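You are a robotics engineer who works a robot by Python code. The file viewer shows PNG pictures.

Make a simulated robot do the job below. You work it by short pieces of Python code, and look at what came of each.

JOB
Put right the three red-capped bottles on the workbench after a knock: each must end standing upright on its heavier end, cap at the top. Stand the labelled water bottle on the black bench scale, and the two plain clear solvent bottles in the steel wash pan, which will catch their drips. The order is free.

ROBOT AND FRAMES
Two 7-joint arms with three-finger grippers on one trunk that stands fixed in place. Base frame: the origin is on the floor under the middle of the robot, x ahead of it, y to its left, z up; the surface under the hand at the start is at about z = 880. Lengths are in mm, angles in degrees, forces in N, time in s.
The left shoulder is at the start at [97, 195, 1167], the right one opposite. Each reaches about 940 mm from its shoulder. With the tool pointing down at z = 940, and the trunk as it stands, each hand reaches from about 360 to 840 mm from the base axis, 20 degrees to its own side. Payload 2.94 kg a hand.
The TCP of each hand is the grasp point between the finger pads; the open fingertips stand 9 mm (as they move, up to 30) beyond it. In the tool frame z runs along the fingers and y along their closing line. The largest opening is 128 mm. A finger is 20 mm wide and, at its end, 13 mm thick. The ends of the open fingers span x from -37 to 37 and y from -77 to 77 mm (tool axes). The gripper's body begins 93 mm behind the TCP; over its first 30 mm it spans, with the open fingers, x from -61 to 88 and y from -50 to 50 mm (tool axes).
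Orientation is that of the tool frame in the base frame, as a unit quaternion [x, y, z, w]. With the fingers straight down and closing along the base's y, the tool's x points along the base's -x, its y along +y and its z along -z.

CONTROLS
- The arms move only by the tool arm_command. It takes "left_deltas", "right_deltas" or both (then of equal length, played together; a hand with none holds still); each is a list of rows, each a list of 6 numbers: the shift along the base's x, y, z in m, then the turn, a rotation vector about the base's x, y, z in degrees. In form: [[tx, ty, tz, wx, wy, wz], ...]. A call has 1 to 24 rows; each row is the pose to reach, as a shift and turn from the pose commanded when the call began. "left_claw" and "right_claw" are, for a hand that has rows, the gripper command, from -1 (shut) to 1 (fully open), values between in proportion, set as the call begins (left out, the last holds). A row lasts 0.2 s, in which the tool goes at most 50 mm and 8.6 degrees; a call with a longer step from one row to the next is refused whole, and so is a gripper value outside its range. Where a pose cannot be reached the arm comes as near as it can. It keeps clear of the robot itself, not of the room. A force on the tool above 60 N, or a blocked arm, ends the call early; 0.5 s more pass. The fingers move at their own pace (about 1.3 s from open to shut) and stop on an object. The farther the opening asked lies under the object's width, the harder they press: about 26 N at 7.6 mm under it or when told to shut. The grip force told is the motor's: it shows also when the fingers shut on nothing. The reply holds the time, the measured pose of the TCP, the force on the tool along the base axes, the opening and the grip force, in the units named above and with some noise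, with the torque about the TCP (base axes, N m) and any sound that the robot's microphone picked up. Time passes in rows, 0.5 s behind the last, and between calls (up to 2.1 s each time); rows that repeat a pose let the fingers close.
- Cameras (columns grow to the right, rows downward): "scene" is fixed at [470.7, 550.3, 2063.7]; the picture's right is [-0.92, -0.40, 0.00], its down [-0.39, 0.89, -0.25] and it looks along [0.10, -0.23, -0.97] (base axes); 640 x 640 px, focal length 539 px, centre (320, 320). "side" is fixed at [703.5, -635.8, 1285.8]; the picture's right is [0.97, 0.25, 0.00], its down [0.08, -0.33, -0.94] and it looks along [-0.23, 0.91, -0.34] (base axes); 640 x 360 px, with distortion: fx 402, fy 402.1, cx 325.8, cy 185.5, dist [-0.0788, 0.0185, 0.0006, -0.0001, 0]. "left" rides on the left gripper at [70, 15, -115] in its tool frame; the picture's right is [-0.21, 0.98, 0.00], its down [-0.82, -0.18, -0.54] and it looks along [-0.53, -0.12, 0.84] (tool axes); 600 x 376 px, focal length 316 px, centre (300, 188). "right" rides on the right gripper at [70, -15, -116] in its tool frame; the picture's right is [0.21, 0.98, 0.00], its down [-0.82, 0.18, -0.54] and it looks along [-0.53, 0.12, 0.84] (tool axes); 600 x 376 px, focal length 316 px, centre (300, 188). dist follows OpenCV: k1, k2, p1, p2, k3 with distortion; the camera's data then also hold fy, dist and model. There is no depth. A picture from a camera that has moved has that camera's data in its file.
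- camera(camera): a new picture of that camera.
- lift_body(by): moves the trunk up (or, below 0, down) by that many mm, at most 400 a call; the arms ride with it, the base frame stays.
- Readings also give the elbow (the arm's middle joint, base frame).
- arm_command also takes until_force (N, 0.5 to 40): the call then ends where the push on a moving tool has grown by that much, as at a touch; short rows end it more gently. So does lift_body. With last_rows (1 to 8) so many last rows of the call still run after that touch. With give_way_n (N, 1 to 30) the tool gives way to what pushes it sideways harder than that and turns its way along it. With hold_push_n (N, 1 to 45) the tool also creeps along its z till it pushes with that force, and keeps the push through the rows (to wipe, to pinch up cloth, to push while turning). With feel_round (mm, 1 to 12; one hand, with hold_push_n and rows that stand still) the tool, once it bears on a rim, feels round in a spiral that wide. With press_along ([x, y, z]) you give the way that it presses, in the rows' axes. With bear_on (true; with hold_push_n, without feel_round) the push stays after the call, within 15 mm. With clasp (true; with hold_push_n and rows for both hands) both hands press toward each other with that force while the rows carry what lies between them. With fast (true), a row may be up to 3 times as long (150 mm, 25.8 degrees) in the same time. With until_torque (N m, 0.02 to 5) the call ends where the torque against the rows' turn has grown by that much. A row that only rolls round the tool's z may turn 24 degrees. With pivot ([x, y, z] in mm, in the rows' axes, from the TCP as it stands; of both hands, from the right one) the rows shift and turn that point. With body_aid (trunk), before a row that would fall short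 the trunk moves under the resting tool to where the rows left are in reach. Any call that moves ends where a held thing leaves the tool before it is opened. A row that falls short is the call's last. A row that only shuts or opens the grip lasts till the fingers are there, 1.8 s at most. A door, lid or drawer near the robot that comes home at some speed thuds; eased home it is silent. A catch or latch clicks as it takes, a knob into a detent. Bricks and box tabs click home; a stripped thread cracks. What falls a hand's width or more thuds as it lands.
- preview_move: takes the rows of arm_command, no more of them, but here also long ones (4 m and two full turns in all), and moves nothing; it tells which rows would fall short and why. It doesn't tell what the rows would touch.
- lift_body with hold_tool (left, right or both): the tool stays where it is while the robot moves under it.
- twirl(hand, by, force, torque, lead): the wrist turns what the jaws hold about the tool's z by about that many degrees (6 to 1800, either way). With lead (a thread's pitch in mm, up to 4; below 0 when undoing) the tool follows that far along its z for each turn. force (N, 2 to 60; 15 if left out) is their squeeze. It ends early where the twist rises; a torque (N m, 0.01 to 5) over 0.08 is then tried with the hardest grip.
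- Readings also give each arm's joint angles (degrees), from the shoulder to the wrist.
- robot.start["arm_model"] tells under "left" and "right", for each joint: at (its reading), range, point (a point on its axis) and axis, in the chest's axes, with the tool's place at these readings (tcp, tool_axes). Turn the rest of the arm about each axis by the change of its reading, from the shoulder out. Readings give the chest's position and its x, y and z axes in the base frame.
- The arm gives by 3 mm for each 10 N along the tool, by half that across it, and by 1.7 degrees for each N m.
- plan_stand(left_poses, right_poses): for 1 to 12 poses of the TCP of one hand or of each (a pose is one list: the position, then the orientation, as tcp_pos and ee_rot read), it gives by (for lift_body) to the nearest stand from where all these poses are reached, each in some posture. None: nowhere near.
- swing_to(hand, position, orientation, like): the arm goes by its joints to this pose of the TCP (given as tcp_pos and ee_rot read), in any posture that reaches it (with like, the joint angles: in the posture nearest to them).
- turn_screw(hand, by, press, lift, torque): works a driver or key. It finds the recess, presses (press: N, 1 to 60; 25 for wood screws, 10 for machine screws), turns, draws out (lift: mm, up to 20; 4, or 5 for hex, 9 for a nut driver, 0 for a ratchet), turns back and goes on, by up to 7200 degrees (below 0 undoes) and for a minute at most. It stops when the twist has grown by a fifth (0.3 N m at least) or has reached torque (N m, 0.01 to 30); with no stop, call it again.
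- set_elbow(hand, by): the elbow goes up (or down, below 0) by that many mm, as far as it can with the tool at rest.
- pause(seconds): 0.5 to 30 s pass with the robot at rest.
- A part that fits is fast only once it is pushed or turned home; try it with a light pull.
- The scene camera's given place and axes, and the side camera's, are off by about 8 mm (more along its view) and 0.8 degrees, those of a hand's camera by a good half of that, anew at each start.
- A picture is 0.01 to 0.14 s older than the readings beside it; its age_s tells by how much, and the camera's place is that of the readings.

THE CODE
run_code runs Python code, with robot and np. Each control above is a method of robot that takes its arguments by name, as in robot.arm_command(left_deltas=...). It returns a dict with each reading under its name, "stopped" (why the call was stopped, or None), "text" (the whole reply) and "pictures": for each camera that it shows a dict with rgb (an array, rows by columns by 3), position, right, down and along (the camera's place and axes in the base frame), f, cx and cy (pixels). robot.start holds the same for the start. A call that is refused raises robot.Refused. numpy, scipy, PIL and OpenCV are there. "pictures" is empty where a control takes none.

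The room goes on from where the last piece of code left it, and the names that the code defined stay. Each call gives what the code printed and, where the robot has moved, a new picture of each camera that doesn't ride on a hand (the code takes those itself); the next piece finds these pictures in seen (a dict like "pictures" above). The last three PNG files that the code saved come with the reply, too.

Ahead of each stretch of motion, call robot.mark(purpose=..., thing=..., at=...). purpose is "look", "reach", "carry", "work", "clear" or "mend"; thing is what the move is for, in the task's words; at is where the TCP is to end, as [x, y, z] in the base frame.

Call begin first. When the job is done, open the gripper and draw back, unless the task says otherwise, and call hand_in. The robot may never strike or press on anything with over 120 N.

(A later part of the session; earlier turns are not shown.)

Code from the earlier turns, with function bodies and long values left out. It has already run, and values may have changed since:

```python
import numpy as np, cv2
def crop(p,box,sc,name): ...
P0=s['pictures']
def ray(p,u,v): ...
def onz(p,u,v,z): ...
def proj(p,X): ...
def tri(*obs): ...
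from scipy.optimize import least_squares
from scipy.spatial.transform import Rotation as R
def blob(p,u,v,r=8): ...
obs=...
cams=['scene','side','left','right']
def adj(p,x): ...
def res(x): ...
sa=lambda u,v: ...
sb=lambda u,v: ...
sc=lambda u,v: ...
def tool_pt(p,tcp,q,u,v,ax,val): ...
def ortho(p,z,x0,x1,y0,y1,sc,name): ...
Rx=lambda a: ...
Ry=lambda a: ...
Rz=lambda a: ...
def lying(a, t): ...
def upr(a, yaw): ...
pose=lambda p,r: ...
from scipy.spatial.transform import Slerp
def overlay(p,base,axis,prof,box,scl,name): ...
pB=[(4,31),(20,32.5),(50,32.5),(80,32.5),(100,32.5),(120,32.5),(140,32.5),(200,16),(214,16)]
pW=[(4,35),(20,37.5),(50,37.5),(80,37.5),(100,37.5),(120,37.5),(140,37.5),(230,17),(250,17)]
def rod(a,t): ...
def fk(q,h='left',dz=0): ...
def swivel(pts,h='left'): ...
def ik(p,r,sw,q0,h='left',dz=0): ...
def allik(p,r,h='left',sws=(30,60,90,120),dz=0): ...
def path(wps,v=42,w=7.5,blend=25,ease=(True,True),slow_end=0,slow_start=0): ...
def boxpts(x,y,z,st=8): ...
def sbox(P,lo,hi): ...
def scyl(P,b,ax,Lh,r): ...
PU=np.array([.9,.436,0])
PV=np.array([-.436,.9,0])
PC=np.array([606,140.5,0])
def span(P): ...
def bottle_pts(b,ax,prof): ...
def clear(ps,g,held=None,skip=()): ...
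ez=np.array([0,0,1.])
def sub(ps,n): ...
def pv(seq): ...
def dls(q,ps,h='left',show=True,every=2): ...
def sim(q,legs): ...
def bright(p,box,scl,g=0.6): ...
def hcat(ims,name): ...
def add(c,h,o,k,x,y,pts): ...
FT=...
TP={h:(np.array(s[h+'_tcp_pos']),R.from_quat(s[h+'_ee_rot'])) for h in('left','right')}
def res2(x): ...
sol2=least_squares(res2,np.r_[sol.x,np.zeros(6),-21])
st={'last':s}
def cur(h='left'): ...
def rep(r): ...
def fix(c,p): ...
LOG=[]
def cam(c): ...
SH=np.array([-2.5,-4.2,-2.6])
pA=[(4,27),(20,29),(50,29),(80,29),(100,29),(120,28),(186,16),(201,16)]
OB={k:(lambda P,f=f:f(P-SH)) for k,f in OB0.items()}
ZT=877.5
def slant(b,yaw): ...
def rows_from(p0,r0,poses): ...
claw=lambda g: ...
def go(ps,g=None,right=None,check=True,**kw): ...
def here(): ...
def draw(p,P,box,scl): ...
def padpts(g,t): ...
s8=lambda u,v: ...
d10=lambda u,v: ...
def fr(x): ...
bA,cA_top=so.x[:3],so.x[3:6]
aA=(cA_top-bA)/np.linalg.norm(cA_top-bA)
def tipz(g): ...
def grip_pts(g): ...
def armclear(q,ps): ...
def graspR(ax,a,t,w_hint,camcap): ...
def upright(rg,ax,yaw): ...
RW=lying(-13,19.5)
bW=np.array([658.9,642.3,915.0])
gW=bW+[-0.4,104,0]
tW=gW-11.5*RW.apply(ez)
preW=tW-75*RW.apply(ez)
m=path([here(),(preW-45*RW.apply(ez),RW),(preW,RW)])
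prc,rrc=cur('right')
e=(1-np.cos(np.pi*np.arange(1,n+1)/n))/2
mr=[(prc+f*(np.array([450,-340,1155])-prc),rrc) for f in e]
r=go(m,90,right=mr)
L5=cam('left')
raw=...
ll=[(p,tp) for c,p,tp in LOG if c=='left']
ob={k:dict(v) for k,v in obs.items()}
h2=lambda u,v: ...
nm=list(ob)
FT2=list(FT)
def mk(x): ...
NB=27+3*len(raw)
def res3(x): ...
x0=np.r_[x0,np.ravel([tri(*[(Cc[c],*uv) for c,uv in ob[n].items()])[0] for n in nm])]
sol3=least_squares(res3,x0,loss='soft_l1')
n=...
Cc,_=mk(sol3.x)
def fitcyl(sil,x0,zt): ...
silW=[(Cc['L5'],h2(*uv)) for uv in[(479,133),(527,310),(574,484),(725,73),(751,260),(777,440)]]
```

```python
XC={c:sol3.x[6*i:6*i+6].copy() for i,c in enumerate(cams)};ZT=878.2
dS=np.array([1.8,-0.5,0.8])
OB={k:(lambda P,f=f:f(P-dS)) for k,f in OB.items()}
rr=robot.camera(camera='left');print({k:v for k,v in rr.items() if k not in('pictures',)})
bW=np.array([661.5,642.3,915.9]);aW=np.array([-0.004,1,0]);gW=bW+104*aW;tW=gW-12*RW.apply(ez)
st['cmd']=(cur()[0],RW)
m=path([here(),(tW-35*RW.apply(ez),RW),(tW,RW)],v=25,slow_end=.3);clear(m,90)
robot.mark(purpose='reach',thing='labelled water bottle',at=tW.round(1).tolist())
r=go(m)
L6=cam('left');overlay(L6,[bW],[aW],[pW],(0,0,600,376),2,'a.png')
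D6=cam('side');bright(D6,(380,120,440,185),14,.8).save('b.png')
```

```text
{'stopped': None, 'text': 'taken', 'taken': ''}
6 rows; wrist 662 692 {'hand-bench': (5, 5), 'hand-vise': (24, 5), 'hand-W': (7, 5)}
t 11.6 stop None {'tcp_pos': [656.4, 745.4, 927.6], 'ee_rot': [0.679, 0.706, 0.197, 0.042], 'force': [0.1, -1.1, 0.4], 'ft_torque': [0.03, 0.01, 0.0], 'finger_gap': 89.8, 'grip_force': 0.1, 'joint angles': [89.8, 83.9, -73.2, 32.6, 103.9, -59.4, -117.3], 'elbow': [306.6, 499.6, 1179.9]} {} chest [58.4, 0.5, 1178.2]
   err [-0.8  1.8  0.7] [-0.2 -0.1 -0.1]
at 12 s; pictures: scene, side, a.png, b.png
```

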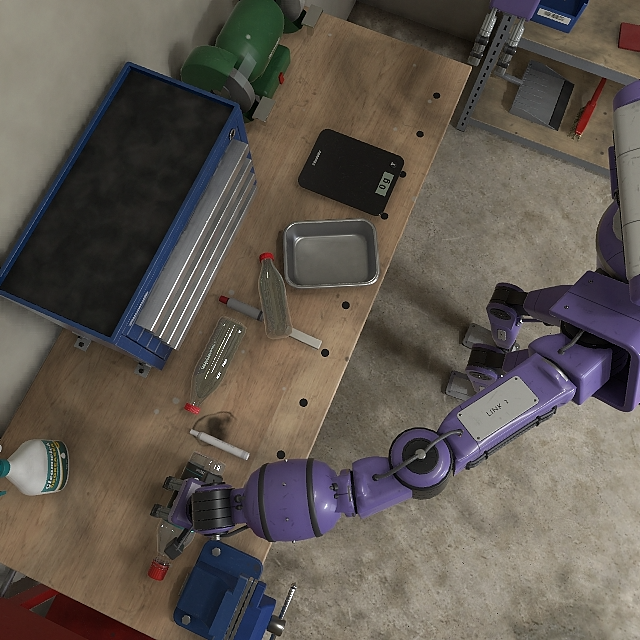

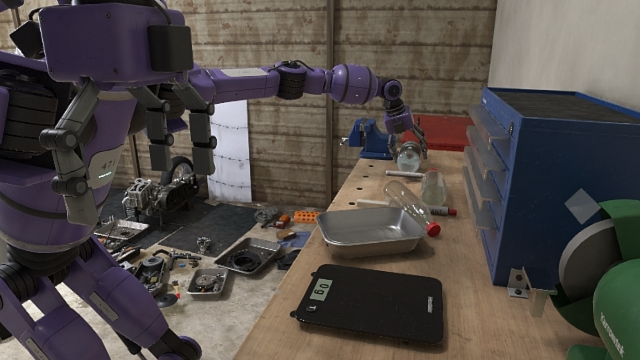

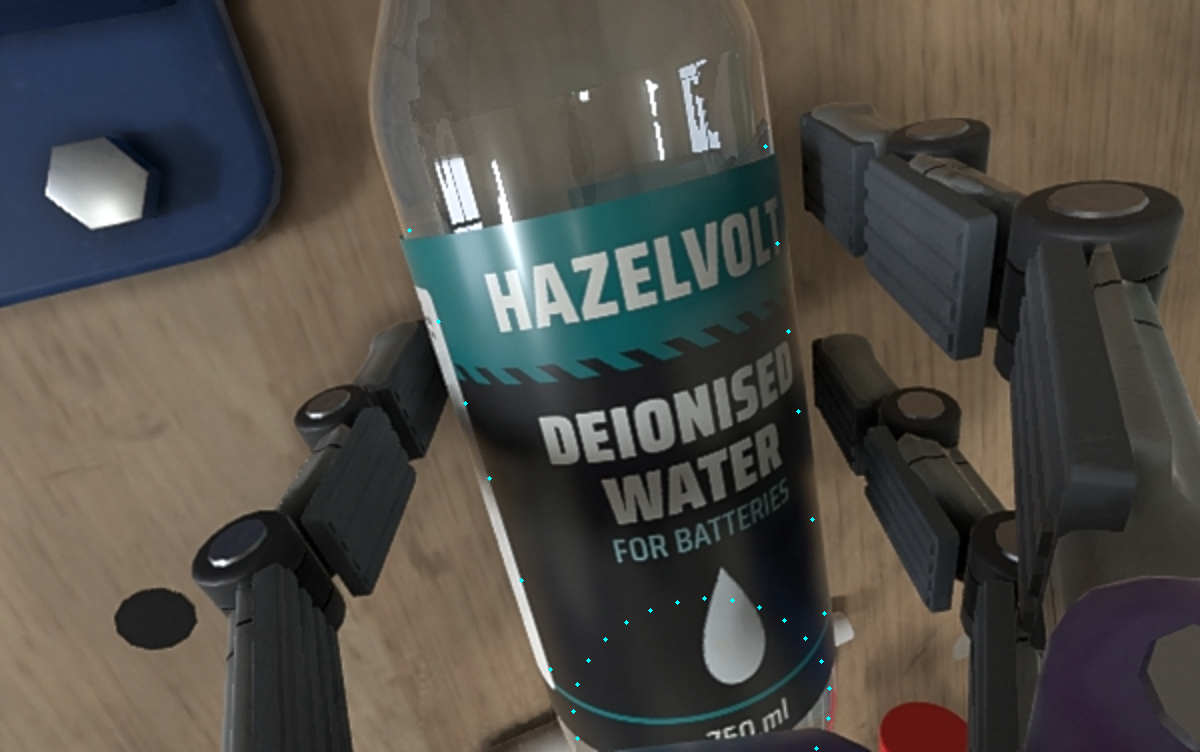

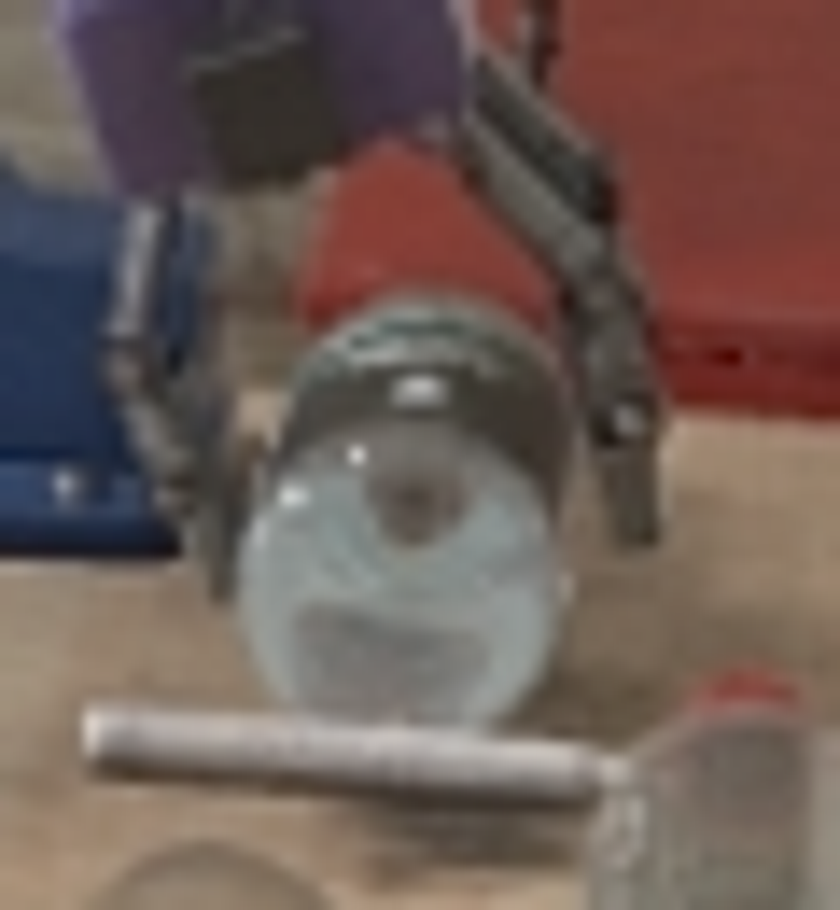

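```python
silW6=[(L6,h2(*uv)) for uv in[(400,238),(476,462),(552,686),(776,156),(805,385),(832,610)]]
xw=fitcyl(silW+silW6,gW,ZT)
r=go([here()],0,check=False)
pgW,rgW=cur();L7=cam('left')
if 68<r['left_finger_gap']<80 and not r['stopped']:
    cWp=np.array([648,-88.5,897.2]);RWp=upright(RW,aW/np.linalg.norm(aW),-15);offW=rgW.inv().apply(bW-pgW);tWp=cWp-RWp.apply(offW)
    robot.mark(purpose='carry',thing='labelled water bottle to the black bench scale',at=tWp.round(1).tolist())
    m=path([here(),(tW+[-4,-6,45],RW)],v=20)
    r=go(m+[m[-1]])
    L8=cam('left');pc,rc=cur()
    hcat([bright(L7,(150,0,450,376),2,.9),bright(L8,(150,0,450,376),2,.9)],'a.png')
```

```text
[661.108, 916.1, -0.006, 37.72] [-0.3 -0.1  0.2  0.1 -0.2 -0.3  0.5  0.1 -0.4  0.1  0.2  0.1  0.1]
t 12.9 stop None {'tcp_pos': [656.3, 745.5, 927.8], 'ee_rot': [0.679, 0.706, 0.198, 0.041], 'force': [0.1, -0.6, -0.4], 'mean force': [-0.08, -0.24, -0.25], 'ft_torque': [0.02, -0.02, -0.03], 'finger_gap': 73.5, 'grip_force': 25.9, 'joint angles': [89.8, 84.0, -73.2, 32.8, 103.8, -59.4, -117.2], 'elbow': [306.6, 499.6, 1179.9]} {} chest [58.5, 0.4, 1178.2]
   err [-0.9  1.9  0.9] [-0.1 -0.1 -0. ]
t 14.3 stop None {'tcp_pos': [654.5, 740.0, 972.3], 'ee_rot': [0.679, 0.706, 0.197, 0.041], 'force': [0.2, 0.7, -5.9], 'ft_torque': [0.0, 0.06, 0.07], 'finger_gap': 73.5, 'grip_force': 25.6, 'joint angles': [93.5, 88.0, -72.4, 38.2, 100.2, -63.4, -113.9], 'elbow': [290.1, 507.5, 1204.1]} {} chest [58.5, -0.4, 1178.3]
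   err [1.3 2.4 0.4] [-0.1 -0.  -0. ]
at 14 s; pictures: scene, side, a.png
```

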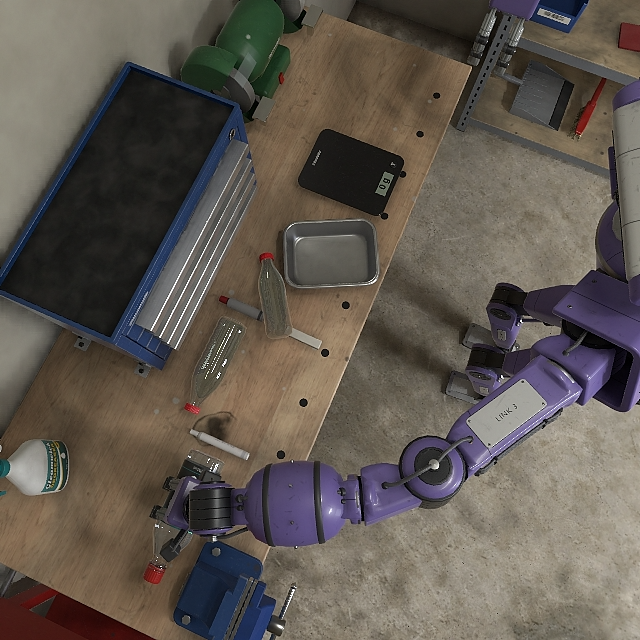

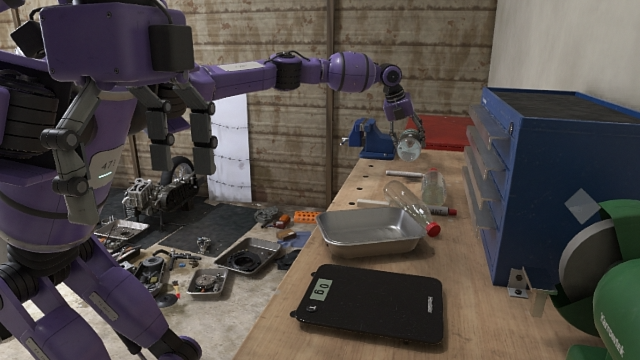

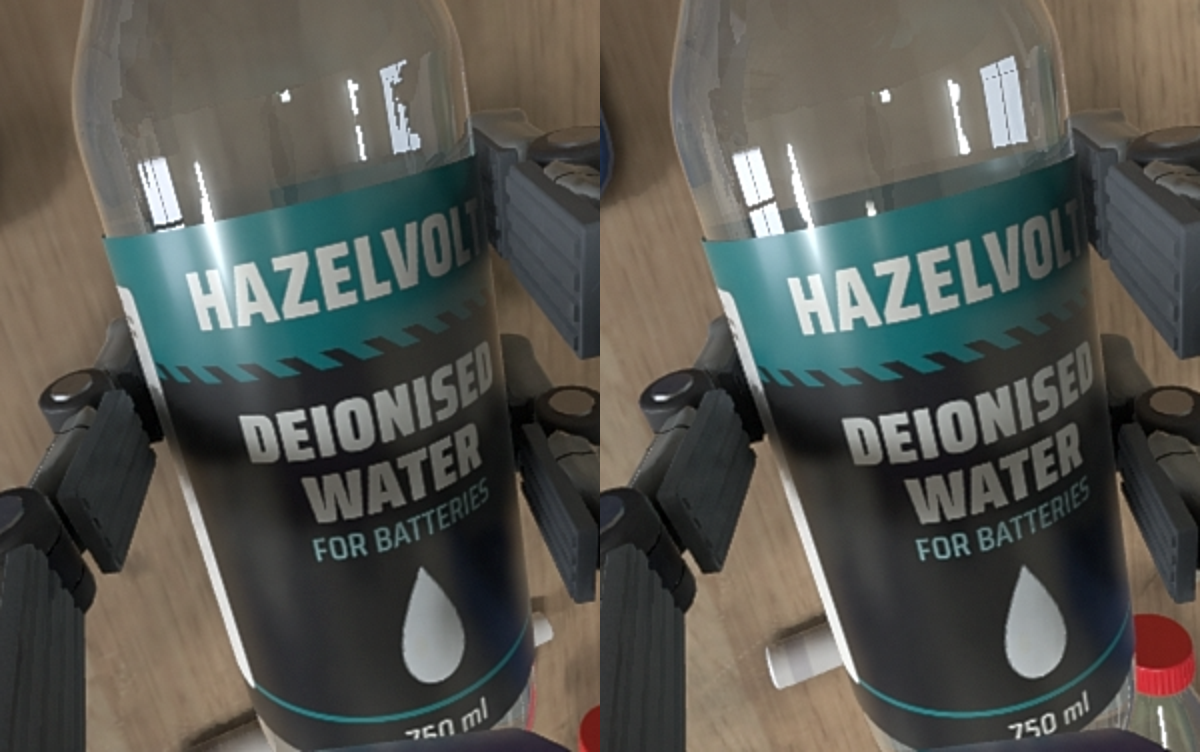

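```python
heldW=rgW.inv().apply(bottle_pts(bW,aW,[(0,30),(8,37.5),(165,37.5),(212,17),(250,17)])-pgW)
sl=Slerp([0,1],R.concatenate([RW,RWp]))
st['cmd']=(cur()[0],RW);q=st['last']['left_joint angles']
print(tWp)
V={1:[here(),([650,670,1030],sl(.08)),([668,330,1085],sl(.62)),([660,90,1070],RWp),(tWp+[0,0,45],RWp)],
   2:[here(),([650,670,1030],sl(.08)),([675,330,1085],sl(.58)),([665,110,1070],sl(.86)),(tWp+[0,0,45],RWp)]}
for k,w in V.items():
    m=path(w,v=46,w=8);clear(m,75,heldW,('W',));armclear(q,m)
    if len(m)<=24: print(robot.preview_move(left_deltas=rows_from(*here(),m))['text'])
```

```text
[ 635.6  -84.6 1000.4]
22 rows; wrist 342 676 {'hand-bench': (58, 0), 'hand-vise': (54, 0), 'hand-scale': (60, 21), 'hand-pan': (39, 18), 'held-bench': (52, 0), 'held-vise': (32, 0), 'held-scale': (45, 21), 'held-pan': (34, 17), 'held-B': (59, 1), 'held-marker': (43, 0), 'held-A': (20, 8)}
   forearm {'bench': (79, 21), 'pan': (48, 21)} end [ 92.  42. -83. 117. -39. -85. -81.] min [  87.   42.  -83.   44.  -40.  -85. -111.] max [ 95. 110. -72. 133.  99. -48. -48.] step 14.0
every row is in reach
21 rows; wrist 345 676 {'hand-bench': (58, 0), 'hand-vise': (54, 0), 'hand-scale': (60, 20), 'hand-pan': (45, 17), 'held-bench': (52, 0), 'held-vise': (32, 0), 'held-scale': (45, 20), 'held-pan': (32, 16), 'held-B': (59, 1), 'held-marker': (43, 0), 'held-A': (21, 8)}
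   forearm {'pan': (53, 20)} end [ 96.  43. -87. 118. -37. -88. -78.] min [  91.   43.  -87.   45.  -37.  -88. -111.] max [ 96. 109. -71. 133.  99. -50. -49.] step 14.0
every row is in reach
at 14 s; pictures: scene, side
```

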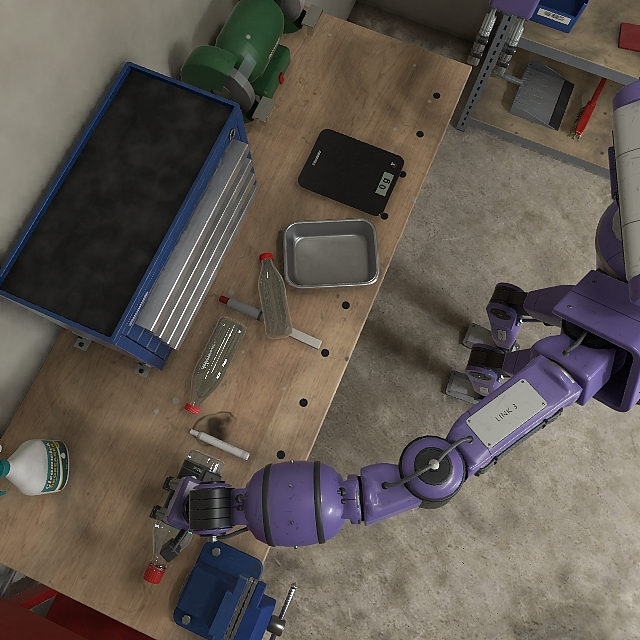

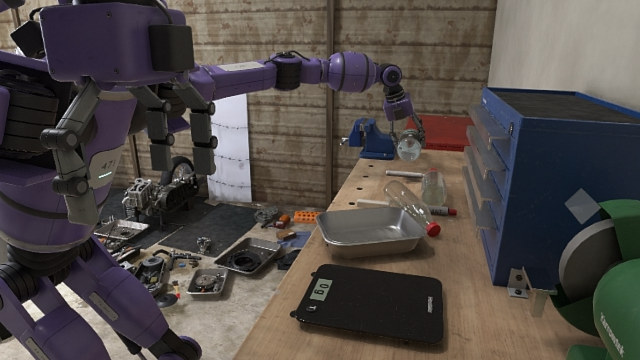

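```python
RWp=upright(RW,aW/np.linalg.norm(aW),-12);tWp=cWp-RWp.apply(offW);sl=Slerp([0,1],R.concatenate([RW,RWp]))
w=[here(),([650,665,1045],sl(.08)),([672,340,1102],sl(.58)),([662,100,1078],sl(.9)),(tWp+[0,0,45],RWp),(tWp+[0,0,22],RWp)]
m=path(w,v=44,w=7.8,blend=22);clear(m+[(tWp,RWp)],75,heldW,('W',));armclear(q,m+[(tWp,RWp)])
assert len(m)<=24
robot.mark(purpose='carry',thing='labelled water bottle to the black bench scale',at=tWp.round(1).tolist())
r=go(m)
L9=cam('left');D9=cam('side');S9=cam('scene');R9=cam('right');pc,rc=cur()
b=pc+rc.apply(offW);ax=(rc*rgW.inv()).apply(aW);print(b,ax.round(3).tolist())
overlay(D9,[b],[ax],[pW],(150,70,470,350),4,'a.png');overlay(R9,[b],[ax],[pW],(0,0,600,376),2,'b.png')
hcat([bright(L8,(150,0,450,376),2,.9),bright(L9,(150,0,450,376),2,.9)],'c.png')
```

```text
23 rows; wrist 341 677 {'hand-bench': (30, 22), 'hand-vise': (54, 0), 'hand-scale': (17, 22), 'hand-pan': (50, 18), 'held-bench': (19, 22), 'held-vise': (32, 0), 'held-scale': (0, 22), 'held-pan': (39, 16), 'held-marker': (44, 0), 'held-A': (38, 8)}
   forearm {'bench': (48, 22), 'pan': (30, 22)} end [ 93.  39. -90. 112. -41. -91. -76.] min [  92.   39.  -90.   44.  -41.  -91. -111.] max [ 97. 109. -70. 134.  99. -52. -52.] step 13.0
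t 19.8 stop None {'tcp_pos': [636.0, -88.2, 1022.9], 'ee_rot': [0.621, -0.065, 0.777, 0.084], 'force': [0.5, -0.5, -5.7], 'ft_torque': [0.02, 0.11, 0.03], 'finger_gap': 73.5, 'grip_force': 26.0, 'joint angles': [95.7, 39.2, -89.5, 114.4, -38.4, -91.8, -76.4], 'elbow': [443.4, 283.6, 1057.9]} {} chest [58.7, -0.1, 1177.8]
   err [ 0.5 -2.9  0.5] [-0.4  0.3 -0.2]
[648.1 -92.1 919.7] [0.003, 0.007, 1.0]
at 20 s; pictures: scene, side, a.png, b.png, c.png
```

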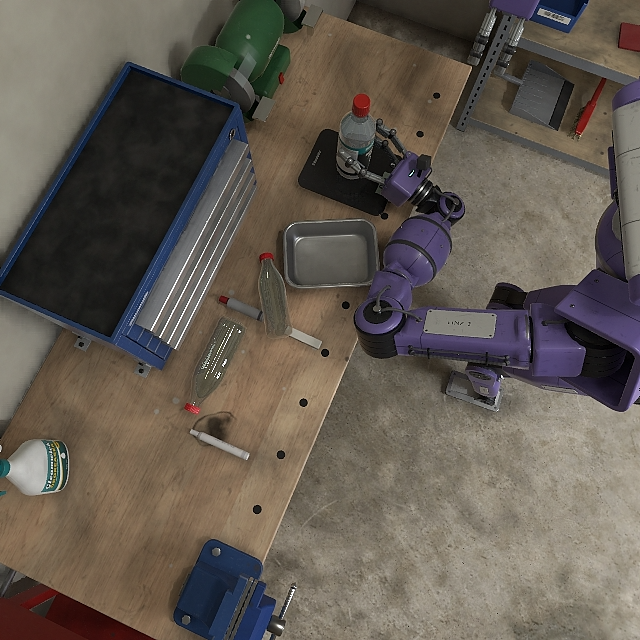

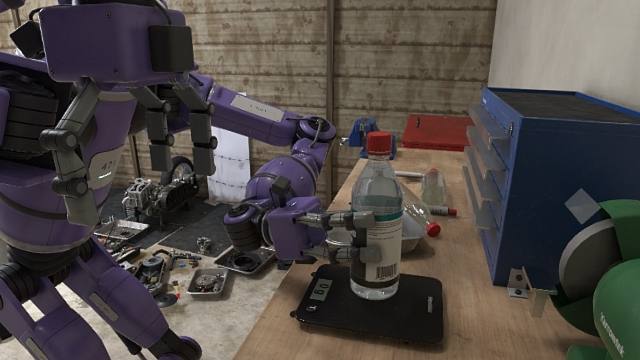

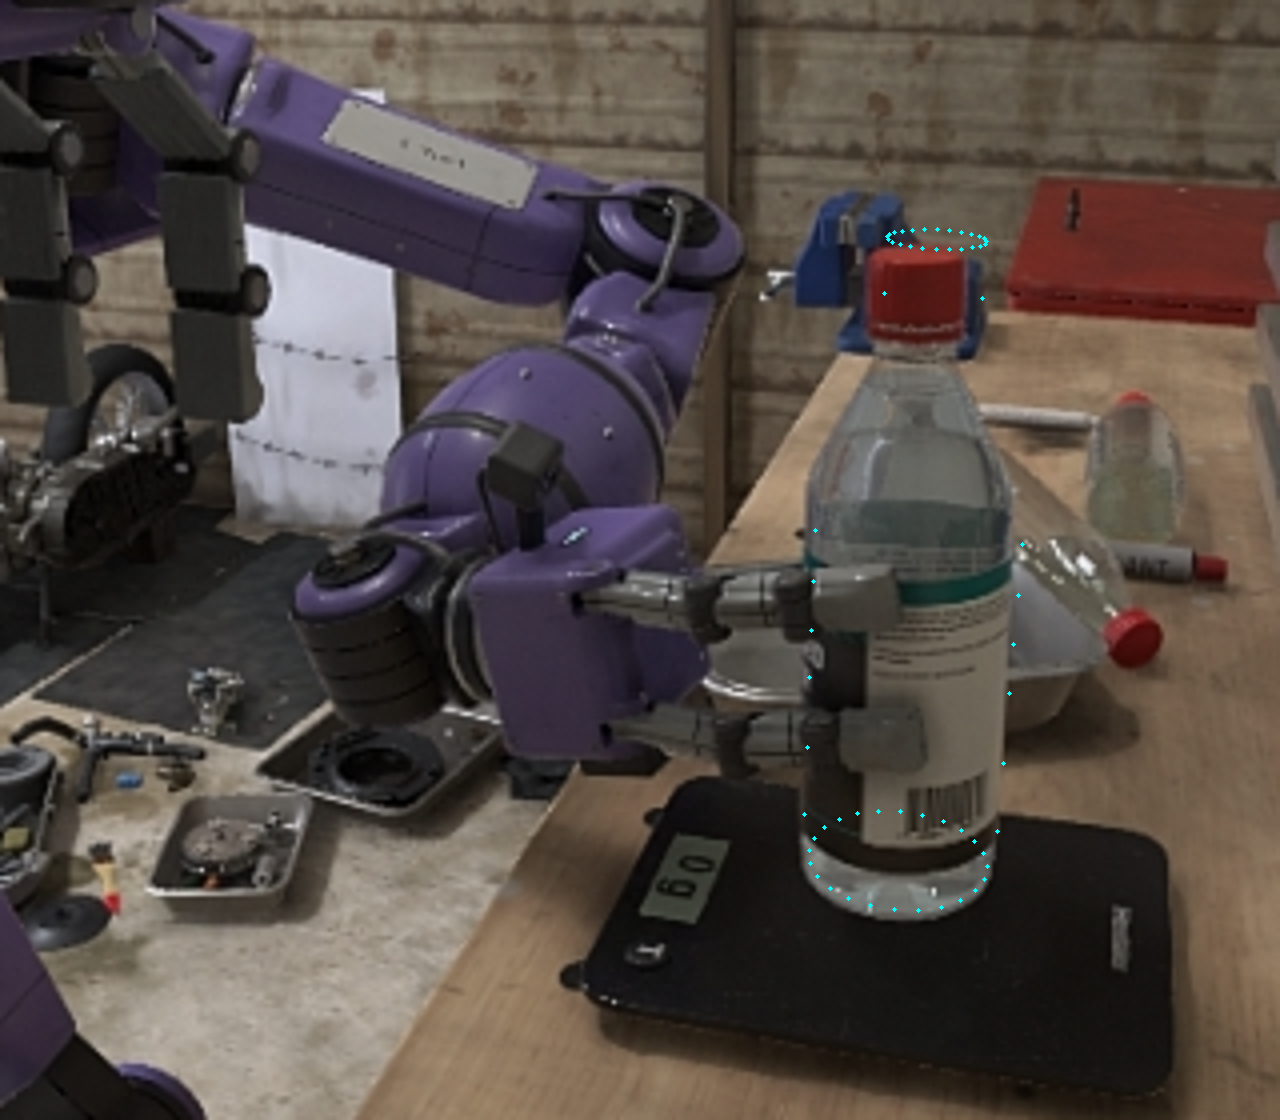

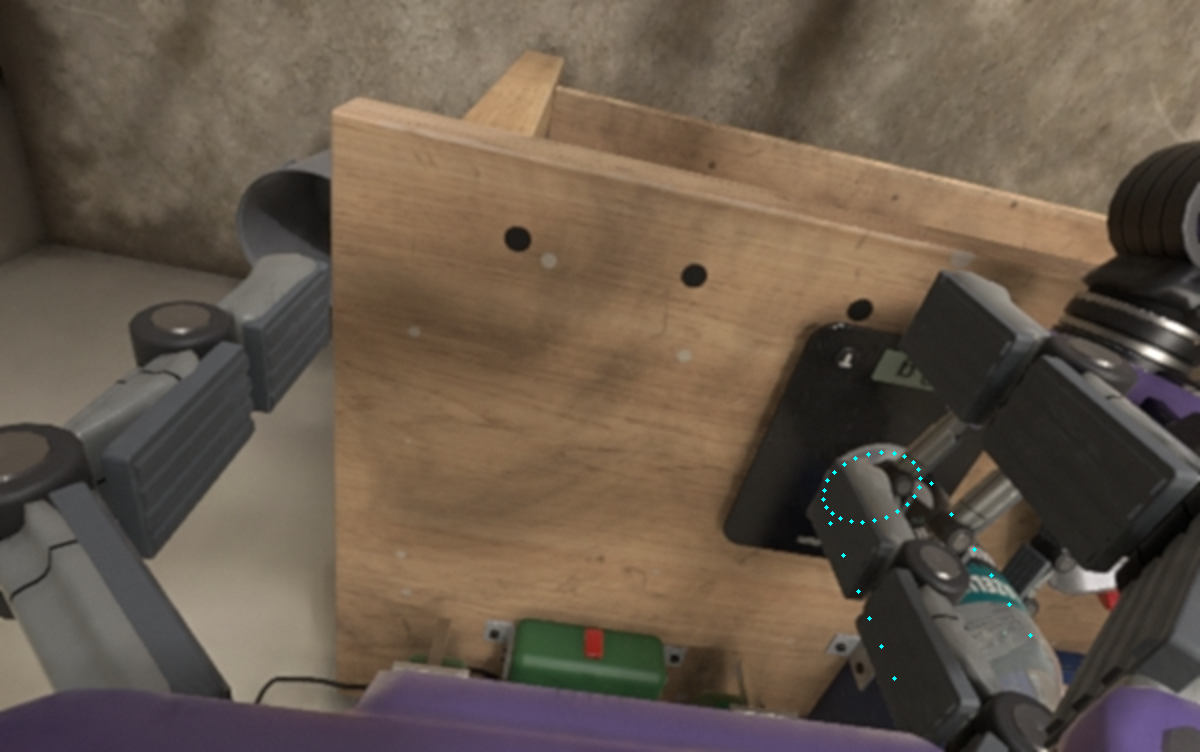

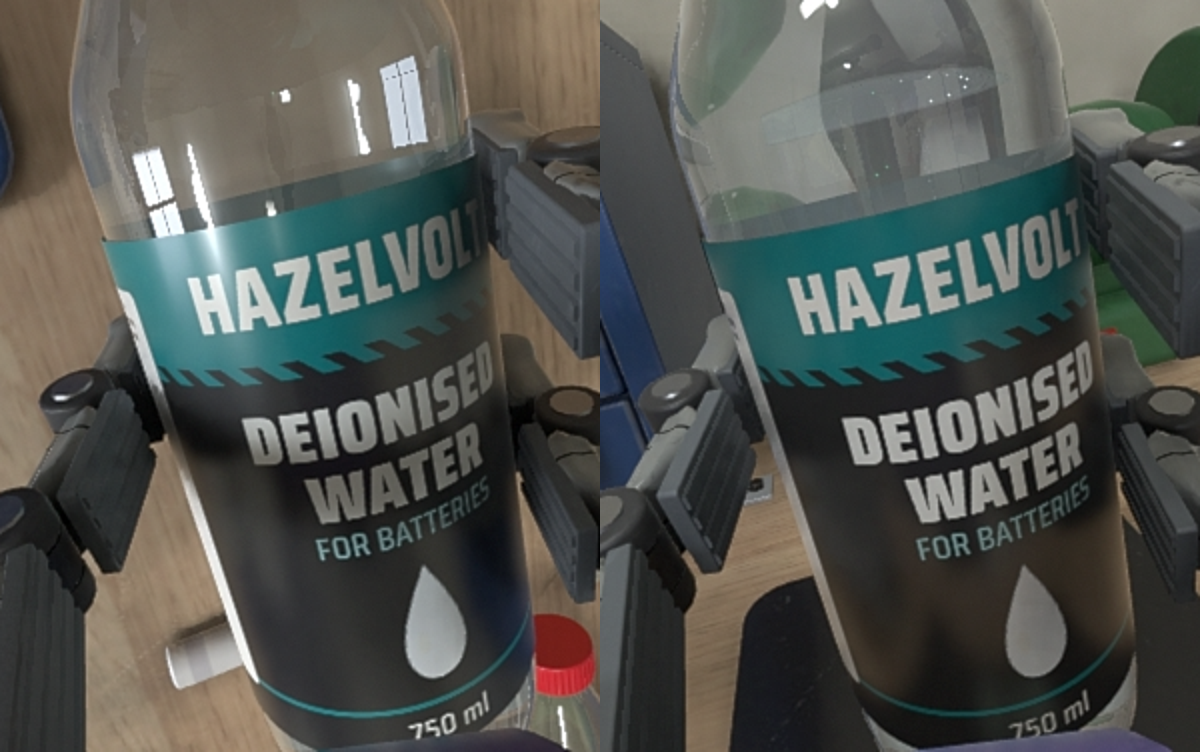

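```python
d4=lambda u,v:(150+u/4,70+v/4)
def redc(p,uv,r=20):
    u0,v0=int(uv[0]),int(uv[1]);w=p['rgb'][v0-r:v0+r,u0-r:u0+r].astype(float);m=(w[...,0]>2.0*w[...,1])&(w[...,0]>60)
    yy,xx=np.nonzero(m);return (u0-r+xx.mean()+.5,v0-r+yy.mean()+.5)
capc,e=tri((S9,*redc(S9,(361,104))),(D9,*redc(D9,(379,143),18)));print(capc,e)
sil9=[(D9,d4(*uv)) for uv in[(805,560),(801,700),(800,830),(1013,560),(1006,700),(998,830)]]+[(L9,(150+(u-600)/2,v/2)) for u,v in[(703,241),(780,465),(855,683),(1078,155),(1106,385),(1133,610)]]
def fitfree(sil,b0,extra):
    def f(x):
        b=np.array([x[0],x[1],b0[2]]);ax=np.array([x[2],x[3],1]);ax/=np.linalg.norm(ax);r=[]
        for p,uv in sil:
            o,d=ray(p,*uv);n=np.cross(d,ax);n/=np.linalg.norm(n);r.append(abs((b-o)@n)-x[4])
        for c in extra: r+=list(((c-b)-((c-b)@ax)*ax)[:2])
        return np.array(r)
    so=least_squares(f,[b0[0],b0[1],0,0,35]);print(so.x[:2],'lean deg',np.degrees(so.x[2:4]),'r',so.x[4],so.fun);return so.x
x9=fitfree(sil9,b,[capc])
```

```text
[ 642.3  -88.  1150.4] [0.1, 0.1]
[648.  -91.7] lean deg [-1.4  1. ] r 38.19534555215027 [-0.4  0.5  0.3 -0.1  0.2  0.2  0.1 -0.  -0.2 -0.3 -0.1 -0.  -0.2 -0.3]
at 20 s; pictures: none, as the robot has not moved
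```

```python
axm=np.array([x9[2],x9[3],1]);axm/=np.linalg.norm(axm)
Rc=R.align_vectors([ez],[axm])[0]
pc,rc=cur();st['cmd']=(pc,rc);Rt=Rc*rc;sl=Slerp([0,1],R.concatenate([rc,Rt]))
dz=[4,9,13.5,16.5,18.2]+list(np.arange(19.3,28,1.0))
m=[(pc-[0,0,d],sl(min(1,d/13))) for d in dz]
r=go(m,until_force=3.5)
D10=cam('side');bright(D10,(260,110,460,350),4,.9).save('a.png')
```

```text
t 22.3 stop stopped in row 10 (left hand): the force on the tool changed by as much as was asked; the commanded pose now lies on the row's line, as far along as the tool got {'tcp_pos': [635.7, -86.9, 1002.7], 'ee_rot': [0.628, -0.07, 0.771, 0.078], 'force': [-0.4, -0.4, -3.1], 'ft_torque': [-0.07, 0.0, 0.02], 'finger_gap': 73.5, 'grip_force': 25.5, 'joint angles': [94.4, 38.9, -90.1, 113.3, -38.7, -91.0, -76.2], 'elbow': [438.6, 285.3, 1052.6]} {} chest [58.5, 0.0, 1177.8]
   err [-0.3  1.3  7.1] [-0.  -0.4  0.2]
at 22 s; pictures: scene, side, a.png
```

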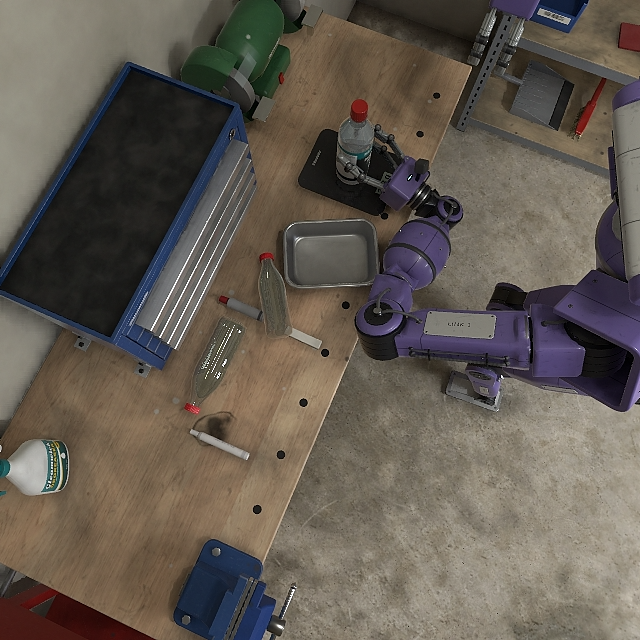

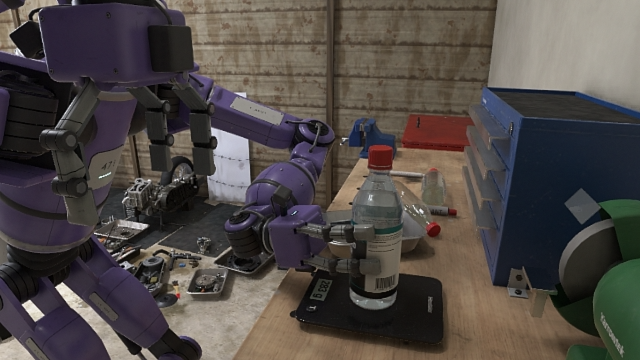

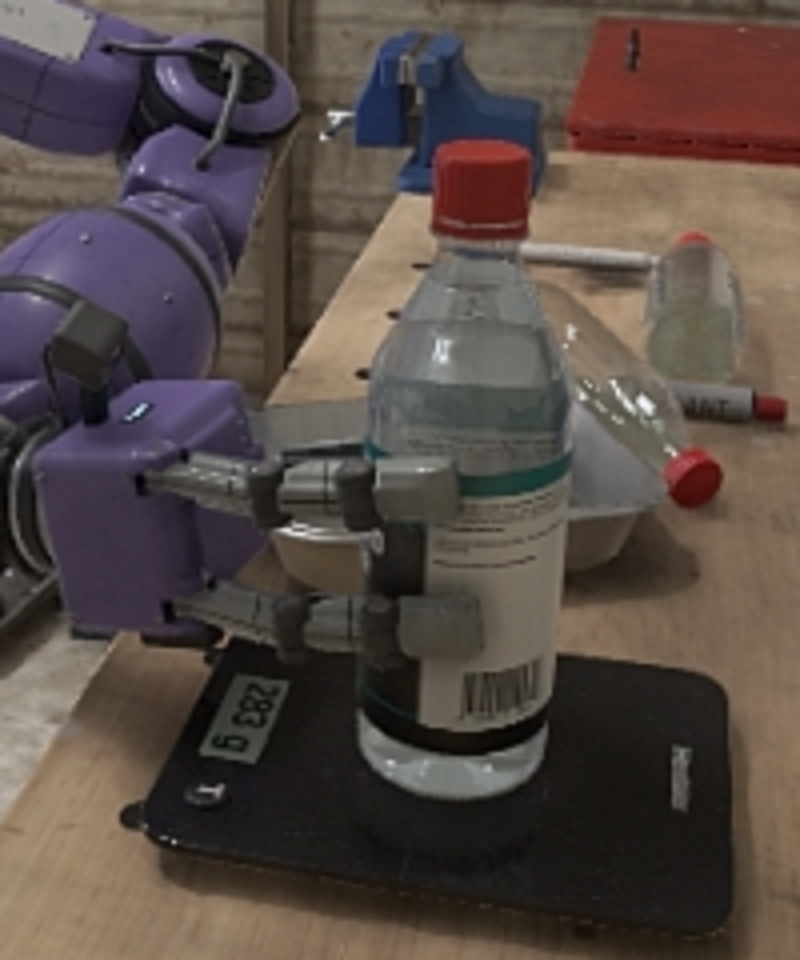

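```python
pc,rc=cur();st['cmd']=(pc,rc)
OB['W']=lambda P:scyl(P,(648,-90,897),(0,0,1),250,38)
back=pc+Rz(-12).apply([-72,0,0])+[0,0,22]
m=path([here(),(back,rc)],v=35);clear(m,100);armclear(st['last']['left_joint angles'],m)
robot.mark(purpose='clear',thing='labelled water bottle',at=back.round(1).tolist())
r=go([here()],100,check=False)
r=go(m)
D11=cam('side');bright(D11,(260,110,460,350),4,.9).save('a.png')
bB=np.array([740.7,360.6,911.0]);aB=np.array([0.002,1,0])
RB=lying(15,10);tB=bB+88*aB-11.5*RB.apply(ez);preB=tB-80*RB.apply(ez)
sl=Slerp([0,1],R.concatenate([rc,RB]))
w=[here(),([585,30,1050],sl(.03)),([650,200,1080],sl(.3)),(preB-45*RB.apply(ez),RB),(preB,RB)]
m=path(w,v=46,w=8);clear(m+[(tB,RB)],86);clear([(tB,RB)],64);armclear(st['last']['left_joint angles'],m+[(tB,RB)])
```

```text
5 rows; wrist 376 436 {'hand-bench': (38, 0), 'hand-scale': (25, 0), 'hand-W': (11, 0)}
   forearm {'bench': (61, 0), 'pan': (38, 0)} end [  93.   40.  -92.  126.  -41. -101.  -83.] min [  93.   39.  -92.  114.  -41. -101.  -83.] max [ 94.  40. -90. 126. -39. -92. -77.] step 4.0
t 23.9 stop None {'tcp_pos': [635.3, -86.1, 1001.7], 'ee_rot': [0.63, -0.074, 0.769, 0.076], 'force': [-0.3, -0.5, -0.2], 'mean force': [0.09, -0.12, -0.65], 'ft_torque': [-0.01, 0.0, 0.0], 'finger_gap': 100.4, 'grip_force': 0.1, 'joint angles': [94.5, 39.0, -90.2, 113.2, -38.4, -90.7, -76.5], 'elbow': [438.6, 285.3, 1052.6]} {} chest [58.3, 0.0, 1177.8]
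   err [-0.4  0.8 -1. ] [ 0.5  0.3 -0.1]
t 25.3 stop None {'tcp_pos': [564.1, -70.1, 1023.5], 'ee_rot': [0.631, -0.073, 0.769, 0.076], 'force': [-0.3, 0.4, 0.4], 'ft_torque': [0.01, 0.01, 0.02], 'finger_gap': 100.4, 'grip_force': 0.1, 'joint angles': [93.2, 40.3, -91.4, 126.7, -40.9, -100.7, -83.6], 'elbow': [432.0, 294.5, 1046.5]} {} chest [58.2, 0.1, 1177.7]
   err [-1.2  1.8 -1.2] [ 0.5  0.4 -0. ]
23 rows; wrist 307 682 {'hand-bench': (8, 22), 'hand-box': (8, 22), 'hand-pan': (51, 2), 'hand-B': (10, 22), 'hand-W': (16, 1), 'hand-A': (52, 13)}
1 rows; wrist 681 681 {'hand-bench': (6, 0), 'hand-box': (19, 0), 'hand-B': (-1, 0)}
   forearm {'box': (69, 22), 'pan': (70, 0)} end [  97.   71.  -66.   43.  109.  -79. -100.] min [  92.   42.  -91.   43.  -41. -100. -100.] max [105.  96. -65. 140. 109. -61. -55.] step 16.0
at 25 s; pictures: scene, side, a.png
```

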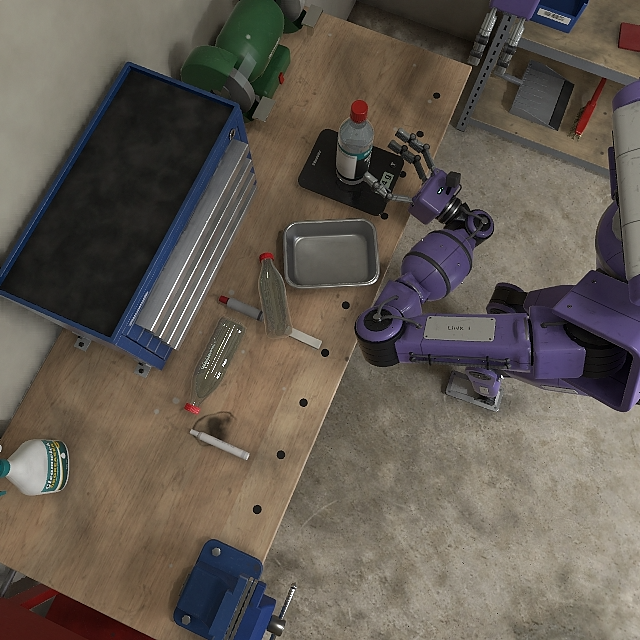

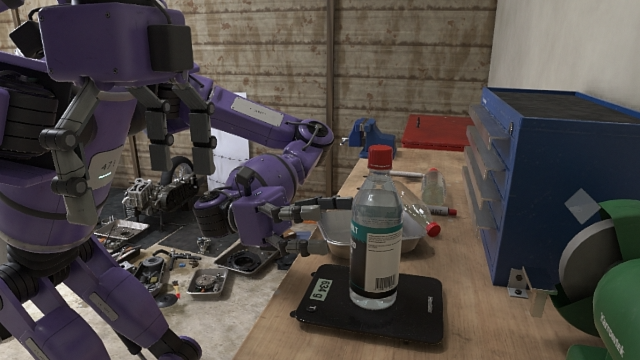

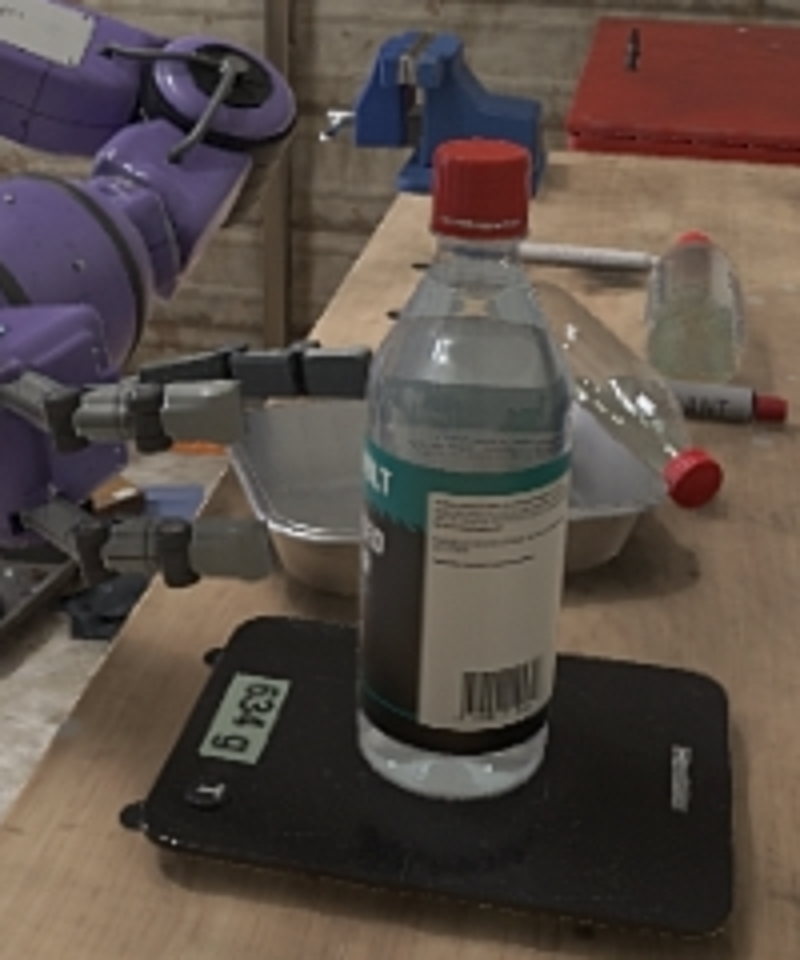

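```python
RB=lying(15,11);tB=bB+88*aB-11.5*RB.apply(ez);preB=tB-80*RB.apply(ez)
pc,rc=cur();st['cmd']=(pc,rc)
sl=Slerp([0,1],R.concatenate([rc,RB]))
w=[here(),([572,30,1045],sl(.0)),([655,200,1075],sl(.27)),(preB-45*RB.apply(ez),RB),(preB,RB)]
m=path(w,v=46,w=8);clear(m,100);clear([(tB,RB)],82);armclear(st['last']['left_joint angles'],m+[(tB,RB)])
robot.mark(purpose='reach',thing='lying clear solvent bottle',at=tB.round(1).tolist())
r=go(m,82)
L12=cam('left');overlay(L12,[bB,bA+dS],[aB,aA],[pB,pA],(0,0,600,376),2,'a.png')
```

```text
22 rows; wrist 307 677 {'hand-box': (18, 21), 'hand-pan': (49, 2), 'hand-B': (45, 21), 'hand-W': (26, 1), 'hand-A': (48, 13)}
1 rows; wrist 678 678 {'hand-bench': (6, 0), 'hand-box': (10, 0), 'hand-B': (8, 0)}
   forearm {'box': (73, 22), 'pan': (71, 0)} end [  99.   73.  -71.   45.  112.  -76. -100.] min [  92.   42.  -92.   45.  -41. -100. -100.] max [107.  97. -70. 140. 112. -58. -54.] step 15.0
t 30.1 stop None {'tcp_pos': [724.0, 469.9, 996.2], 'ee_rot': [0.706, 0.69, -0.025, 0.158], 'force': [-0.7, 0.2, 0.1], 'ft_torque': [0.0, 0.0, 0.01], 'finger_gap': 82.3, 'grip_force': 0.0, 'joint angles': [103.8, 77.4, -69.5, 46.2, 110.6, -83.2, -98.7], 'elbow': [352.5, 461.2, 1206.5]} {} chest [59.0, -1.0, 1176.8]
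   err [-0.  -2.4 -1.6] [0.1 0.1 0.1]
at 30 s; pictures: scene, side, a.png
```

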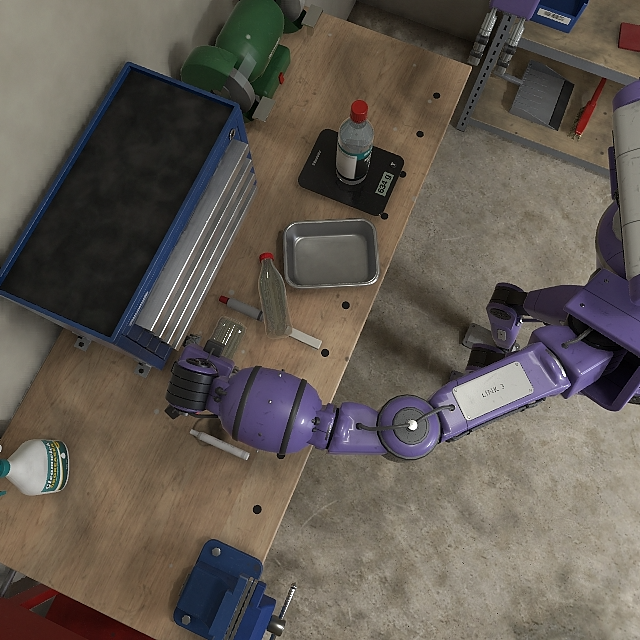

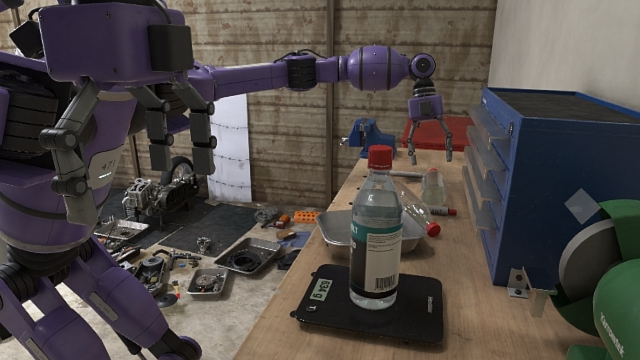

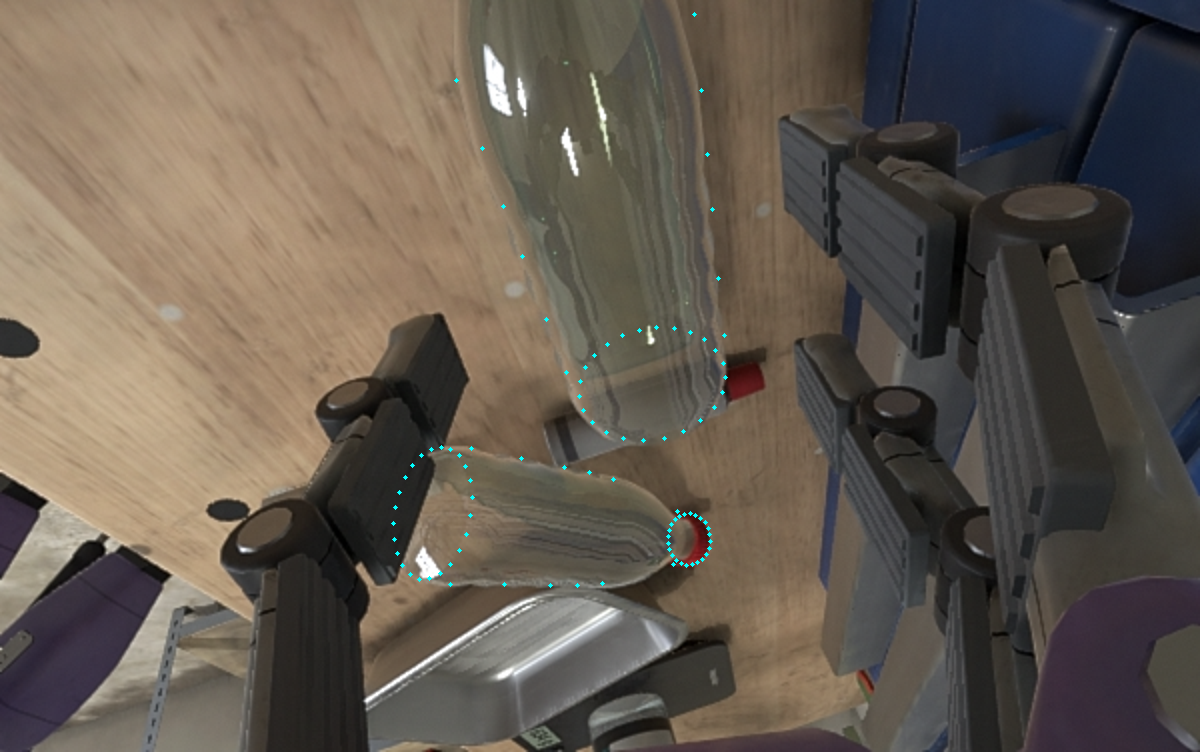

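```python
st['cmd']=(0.7*cur()[0]+0.3*preB,RB)
tB=bB+[0.3,0,-0.5]+87*aB-11.5*RB.apply(ez)
m=path([here(),(tB,RB)],v=25,slow_end=.3);clear(m,82)
r=go(m)
if not r['stopped'] and np.linalg.norm(r['left_force'])<3:
    r=go([here()],0,check=False)
    pgB,rgB=cur();L13=cam('left')
    if 56<r['left_finger_gap']<69 and not r['stopped']:
        PCn=PC+SH+dS;PCn[2]=0
        cBp=PCn+42*PU-19*PV+[0,0,ZT+1.5];RBp=upright(RB,aB,-42);offB=rgB.inv().apply(bB-pgB);tBp=cBp-RBp.apply(offB);print(cBp,tBp)
        robot.mark(purpose='carry',thing='clear solvent bottle to the steel wash pan',at=tBp.round(1).tolist())
        m=path([here(),(tB+[-8,3,42],RB)],v=20)
        r=go(m)
        L14=cam('left')
        hcat([bright(L13,(150,0,450,376),2,.9),bright(L14,(150,0,450,376),2,.9)],'a.png')
```

```text
6 rows; wrist 675 677 {'hand-bench': (6, 5), 'hand-box': (10, 5), 'hand-B': (8, 5)}
t 31.6 stop None {'tcp_pos': [740.4, 450.6, 923.4], 'ee_rot': [0.706, 0.69, -0.024, 0.158], 'force': [-0.1, -0.6, 0.5], 'ft_torque': [0.01, -0.02, 0.0], 'finger_gap': 82.3, 'grip_force': 0.1, 'joint angles': [97.6, 72.5, -68.1, 44.6, 109.9, -76.8, -99.2], 'elbow': [363.3, 448.1, 1172.3]} {} chest [59.1, -1.0, 1176.8]
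   err [1.3 0.  2. ] [0.1 0.  0.1]
t 33.0 stop None {'tcp_pos': [738.3, 451.6, 923.9], 'ee_rot': [0.706, 0.69, -0.023, 0.158], 'force': [-0.3, -0.3, 0.2], 'mean force': [0.03, -0.06, 0.31], 'ft_torque': [-0.01, 0.0, 0.03], 'finger_gap': 60.9, 'grip_force': 25.8, 'joint angles': [97.5, 72.7, -68.0, 44.7, 109.9, -76.7, -99.3], 'elbow': [365.7, 450.4, 1168.7]} {} chest [59.1, -1.0, 1176.8]
   err [-0.8  1.   2.5] [ 0.2 -0.   0.2]
[651.4 137.  879.7] [641.8 145.5 970.7]
t 34.4 stop None {'tcp_pos': [732.1, 454.3, 963.4], 'ee_rot': [0.706, 0.69, -0.023, 0.158], 'force': [-0.5, -0.2, -0.7], 'ft_torque': [0.04, 0.0, 0.03], 'finger_gap': 60.9, 'grip_force': 26.0, 'joint angles': [101.2, 76.0, -69.8, 47.8, 110.9, -79.4, -97.5], 'elbow': [356.8, 463.7, 1191.5]} {} chest [59.2, -0.8, 1176.7]
   err [ 1.   0.7 -0. ] [ 0.2 -0.   0.2]
at 34 s; pictures: scene, side, a.png
```

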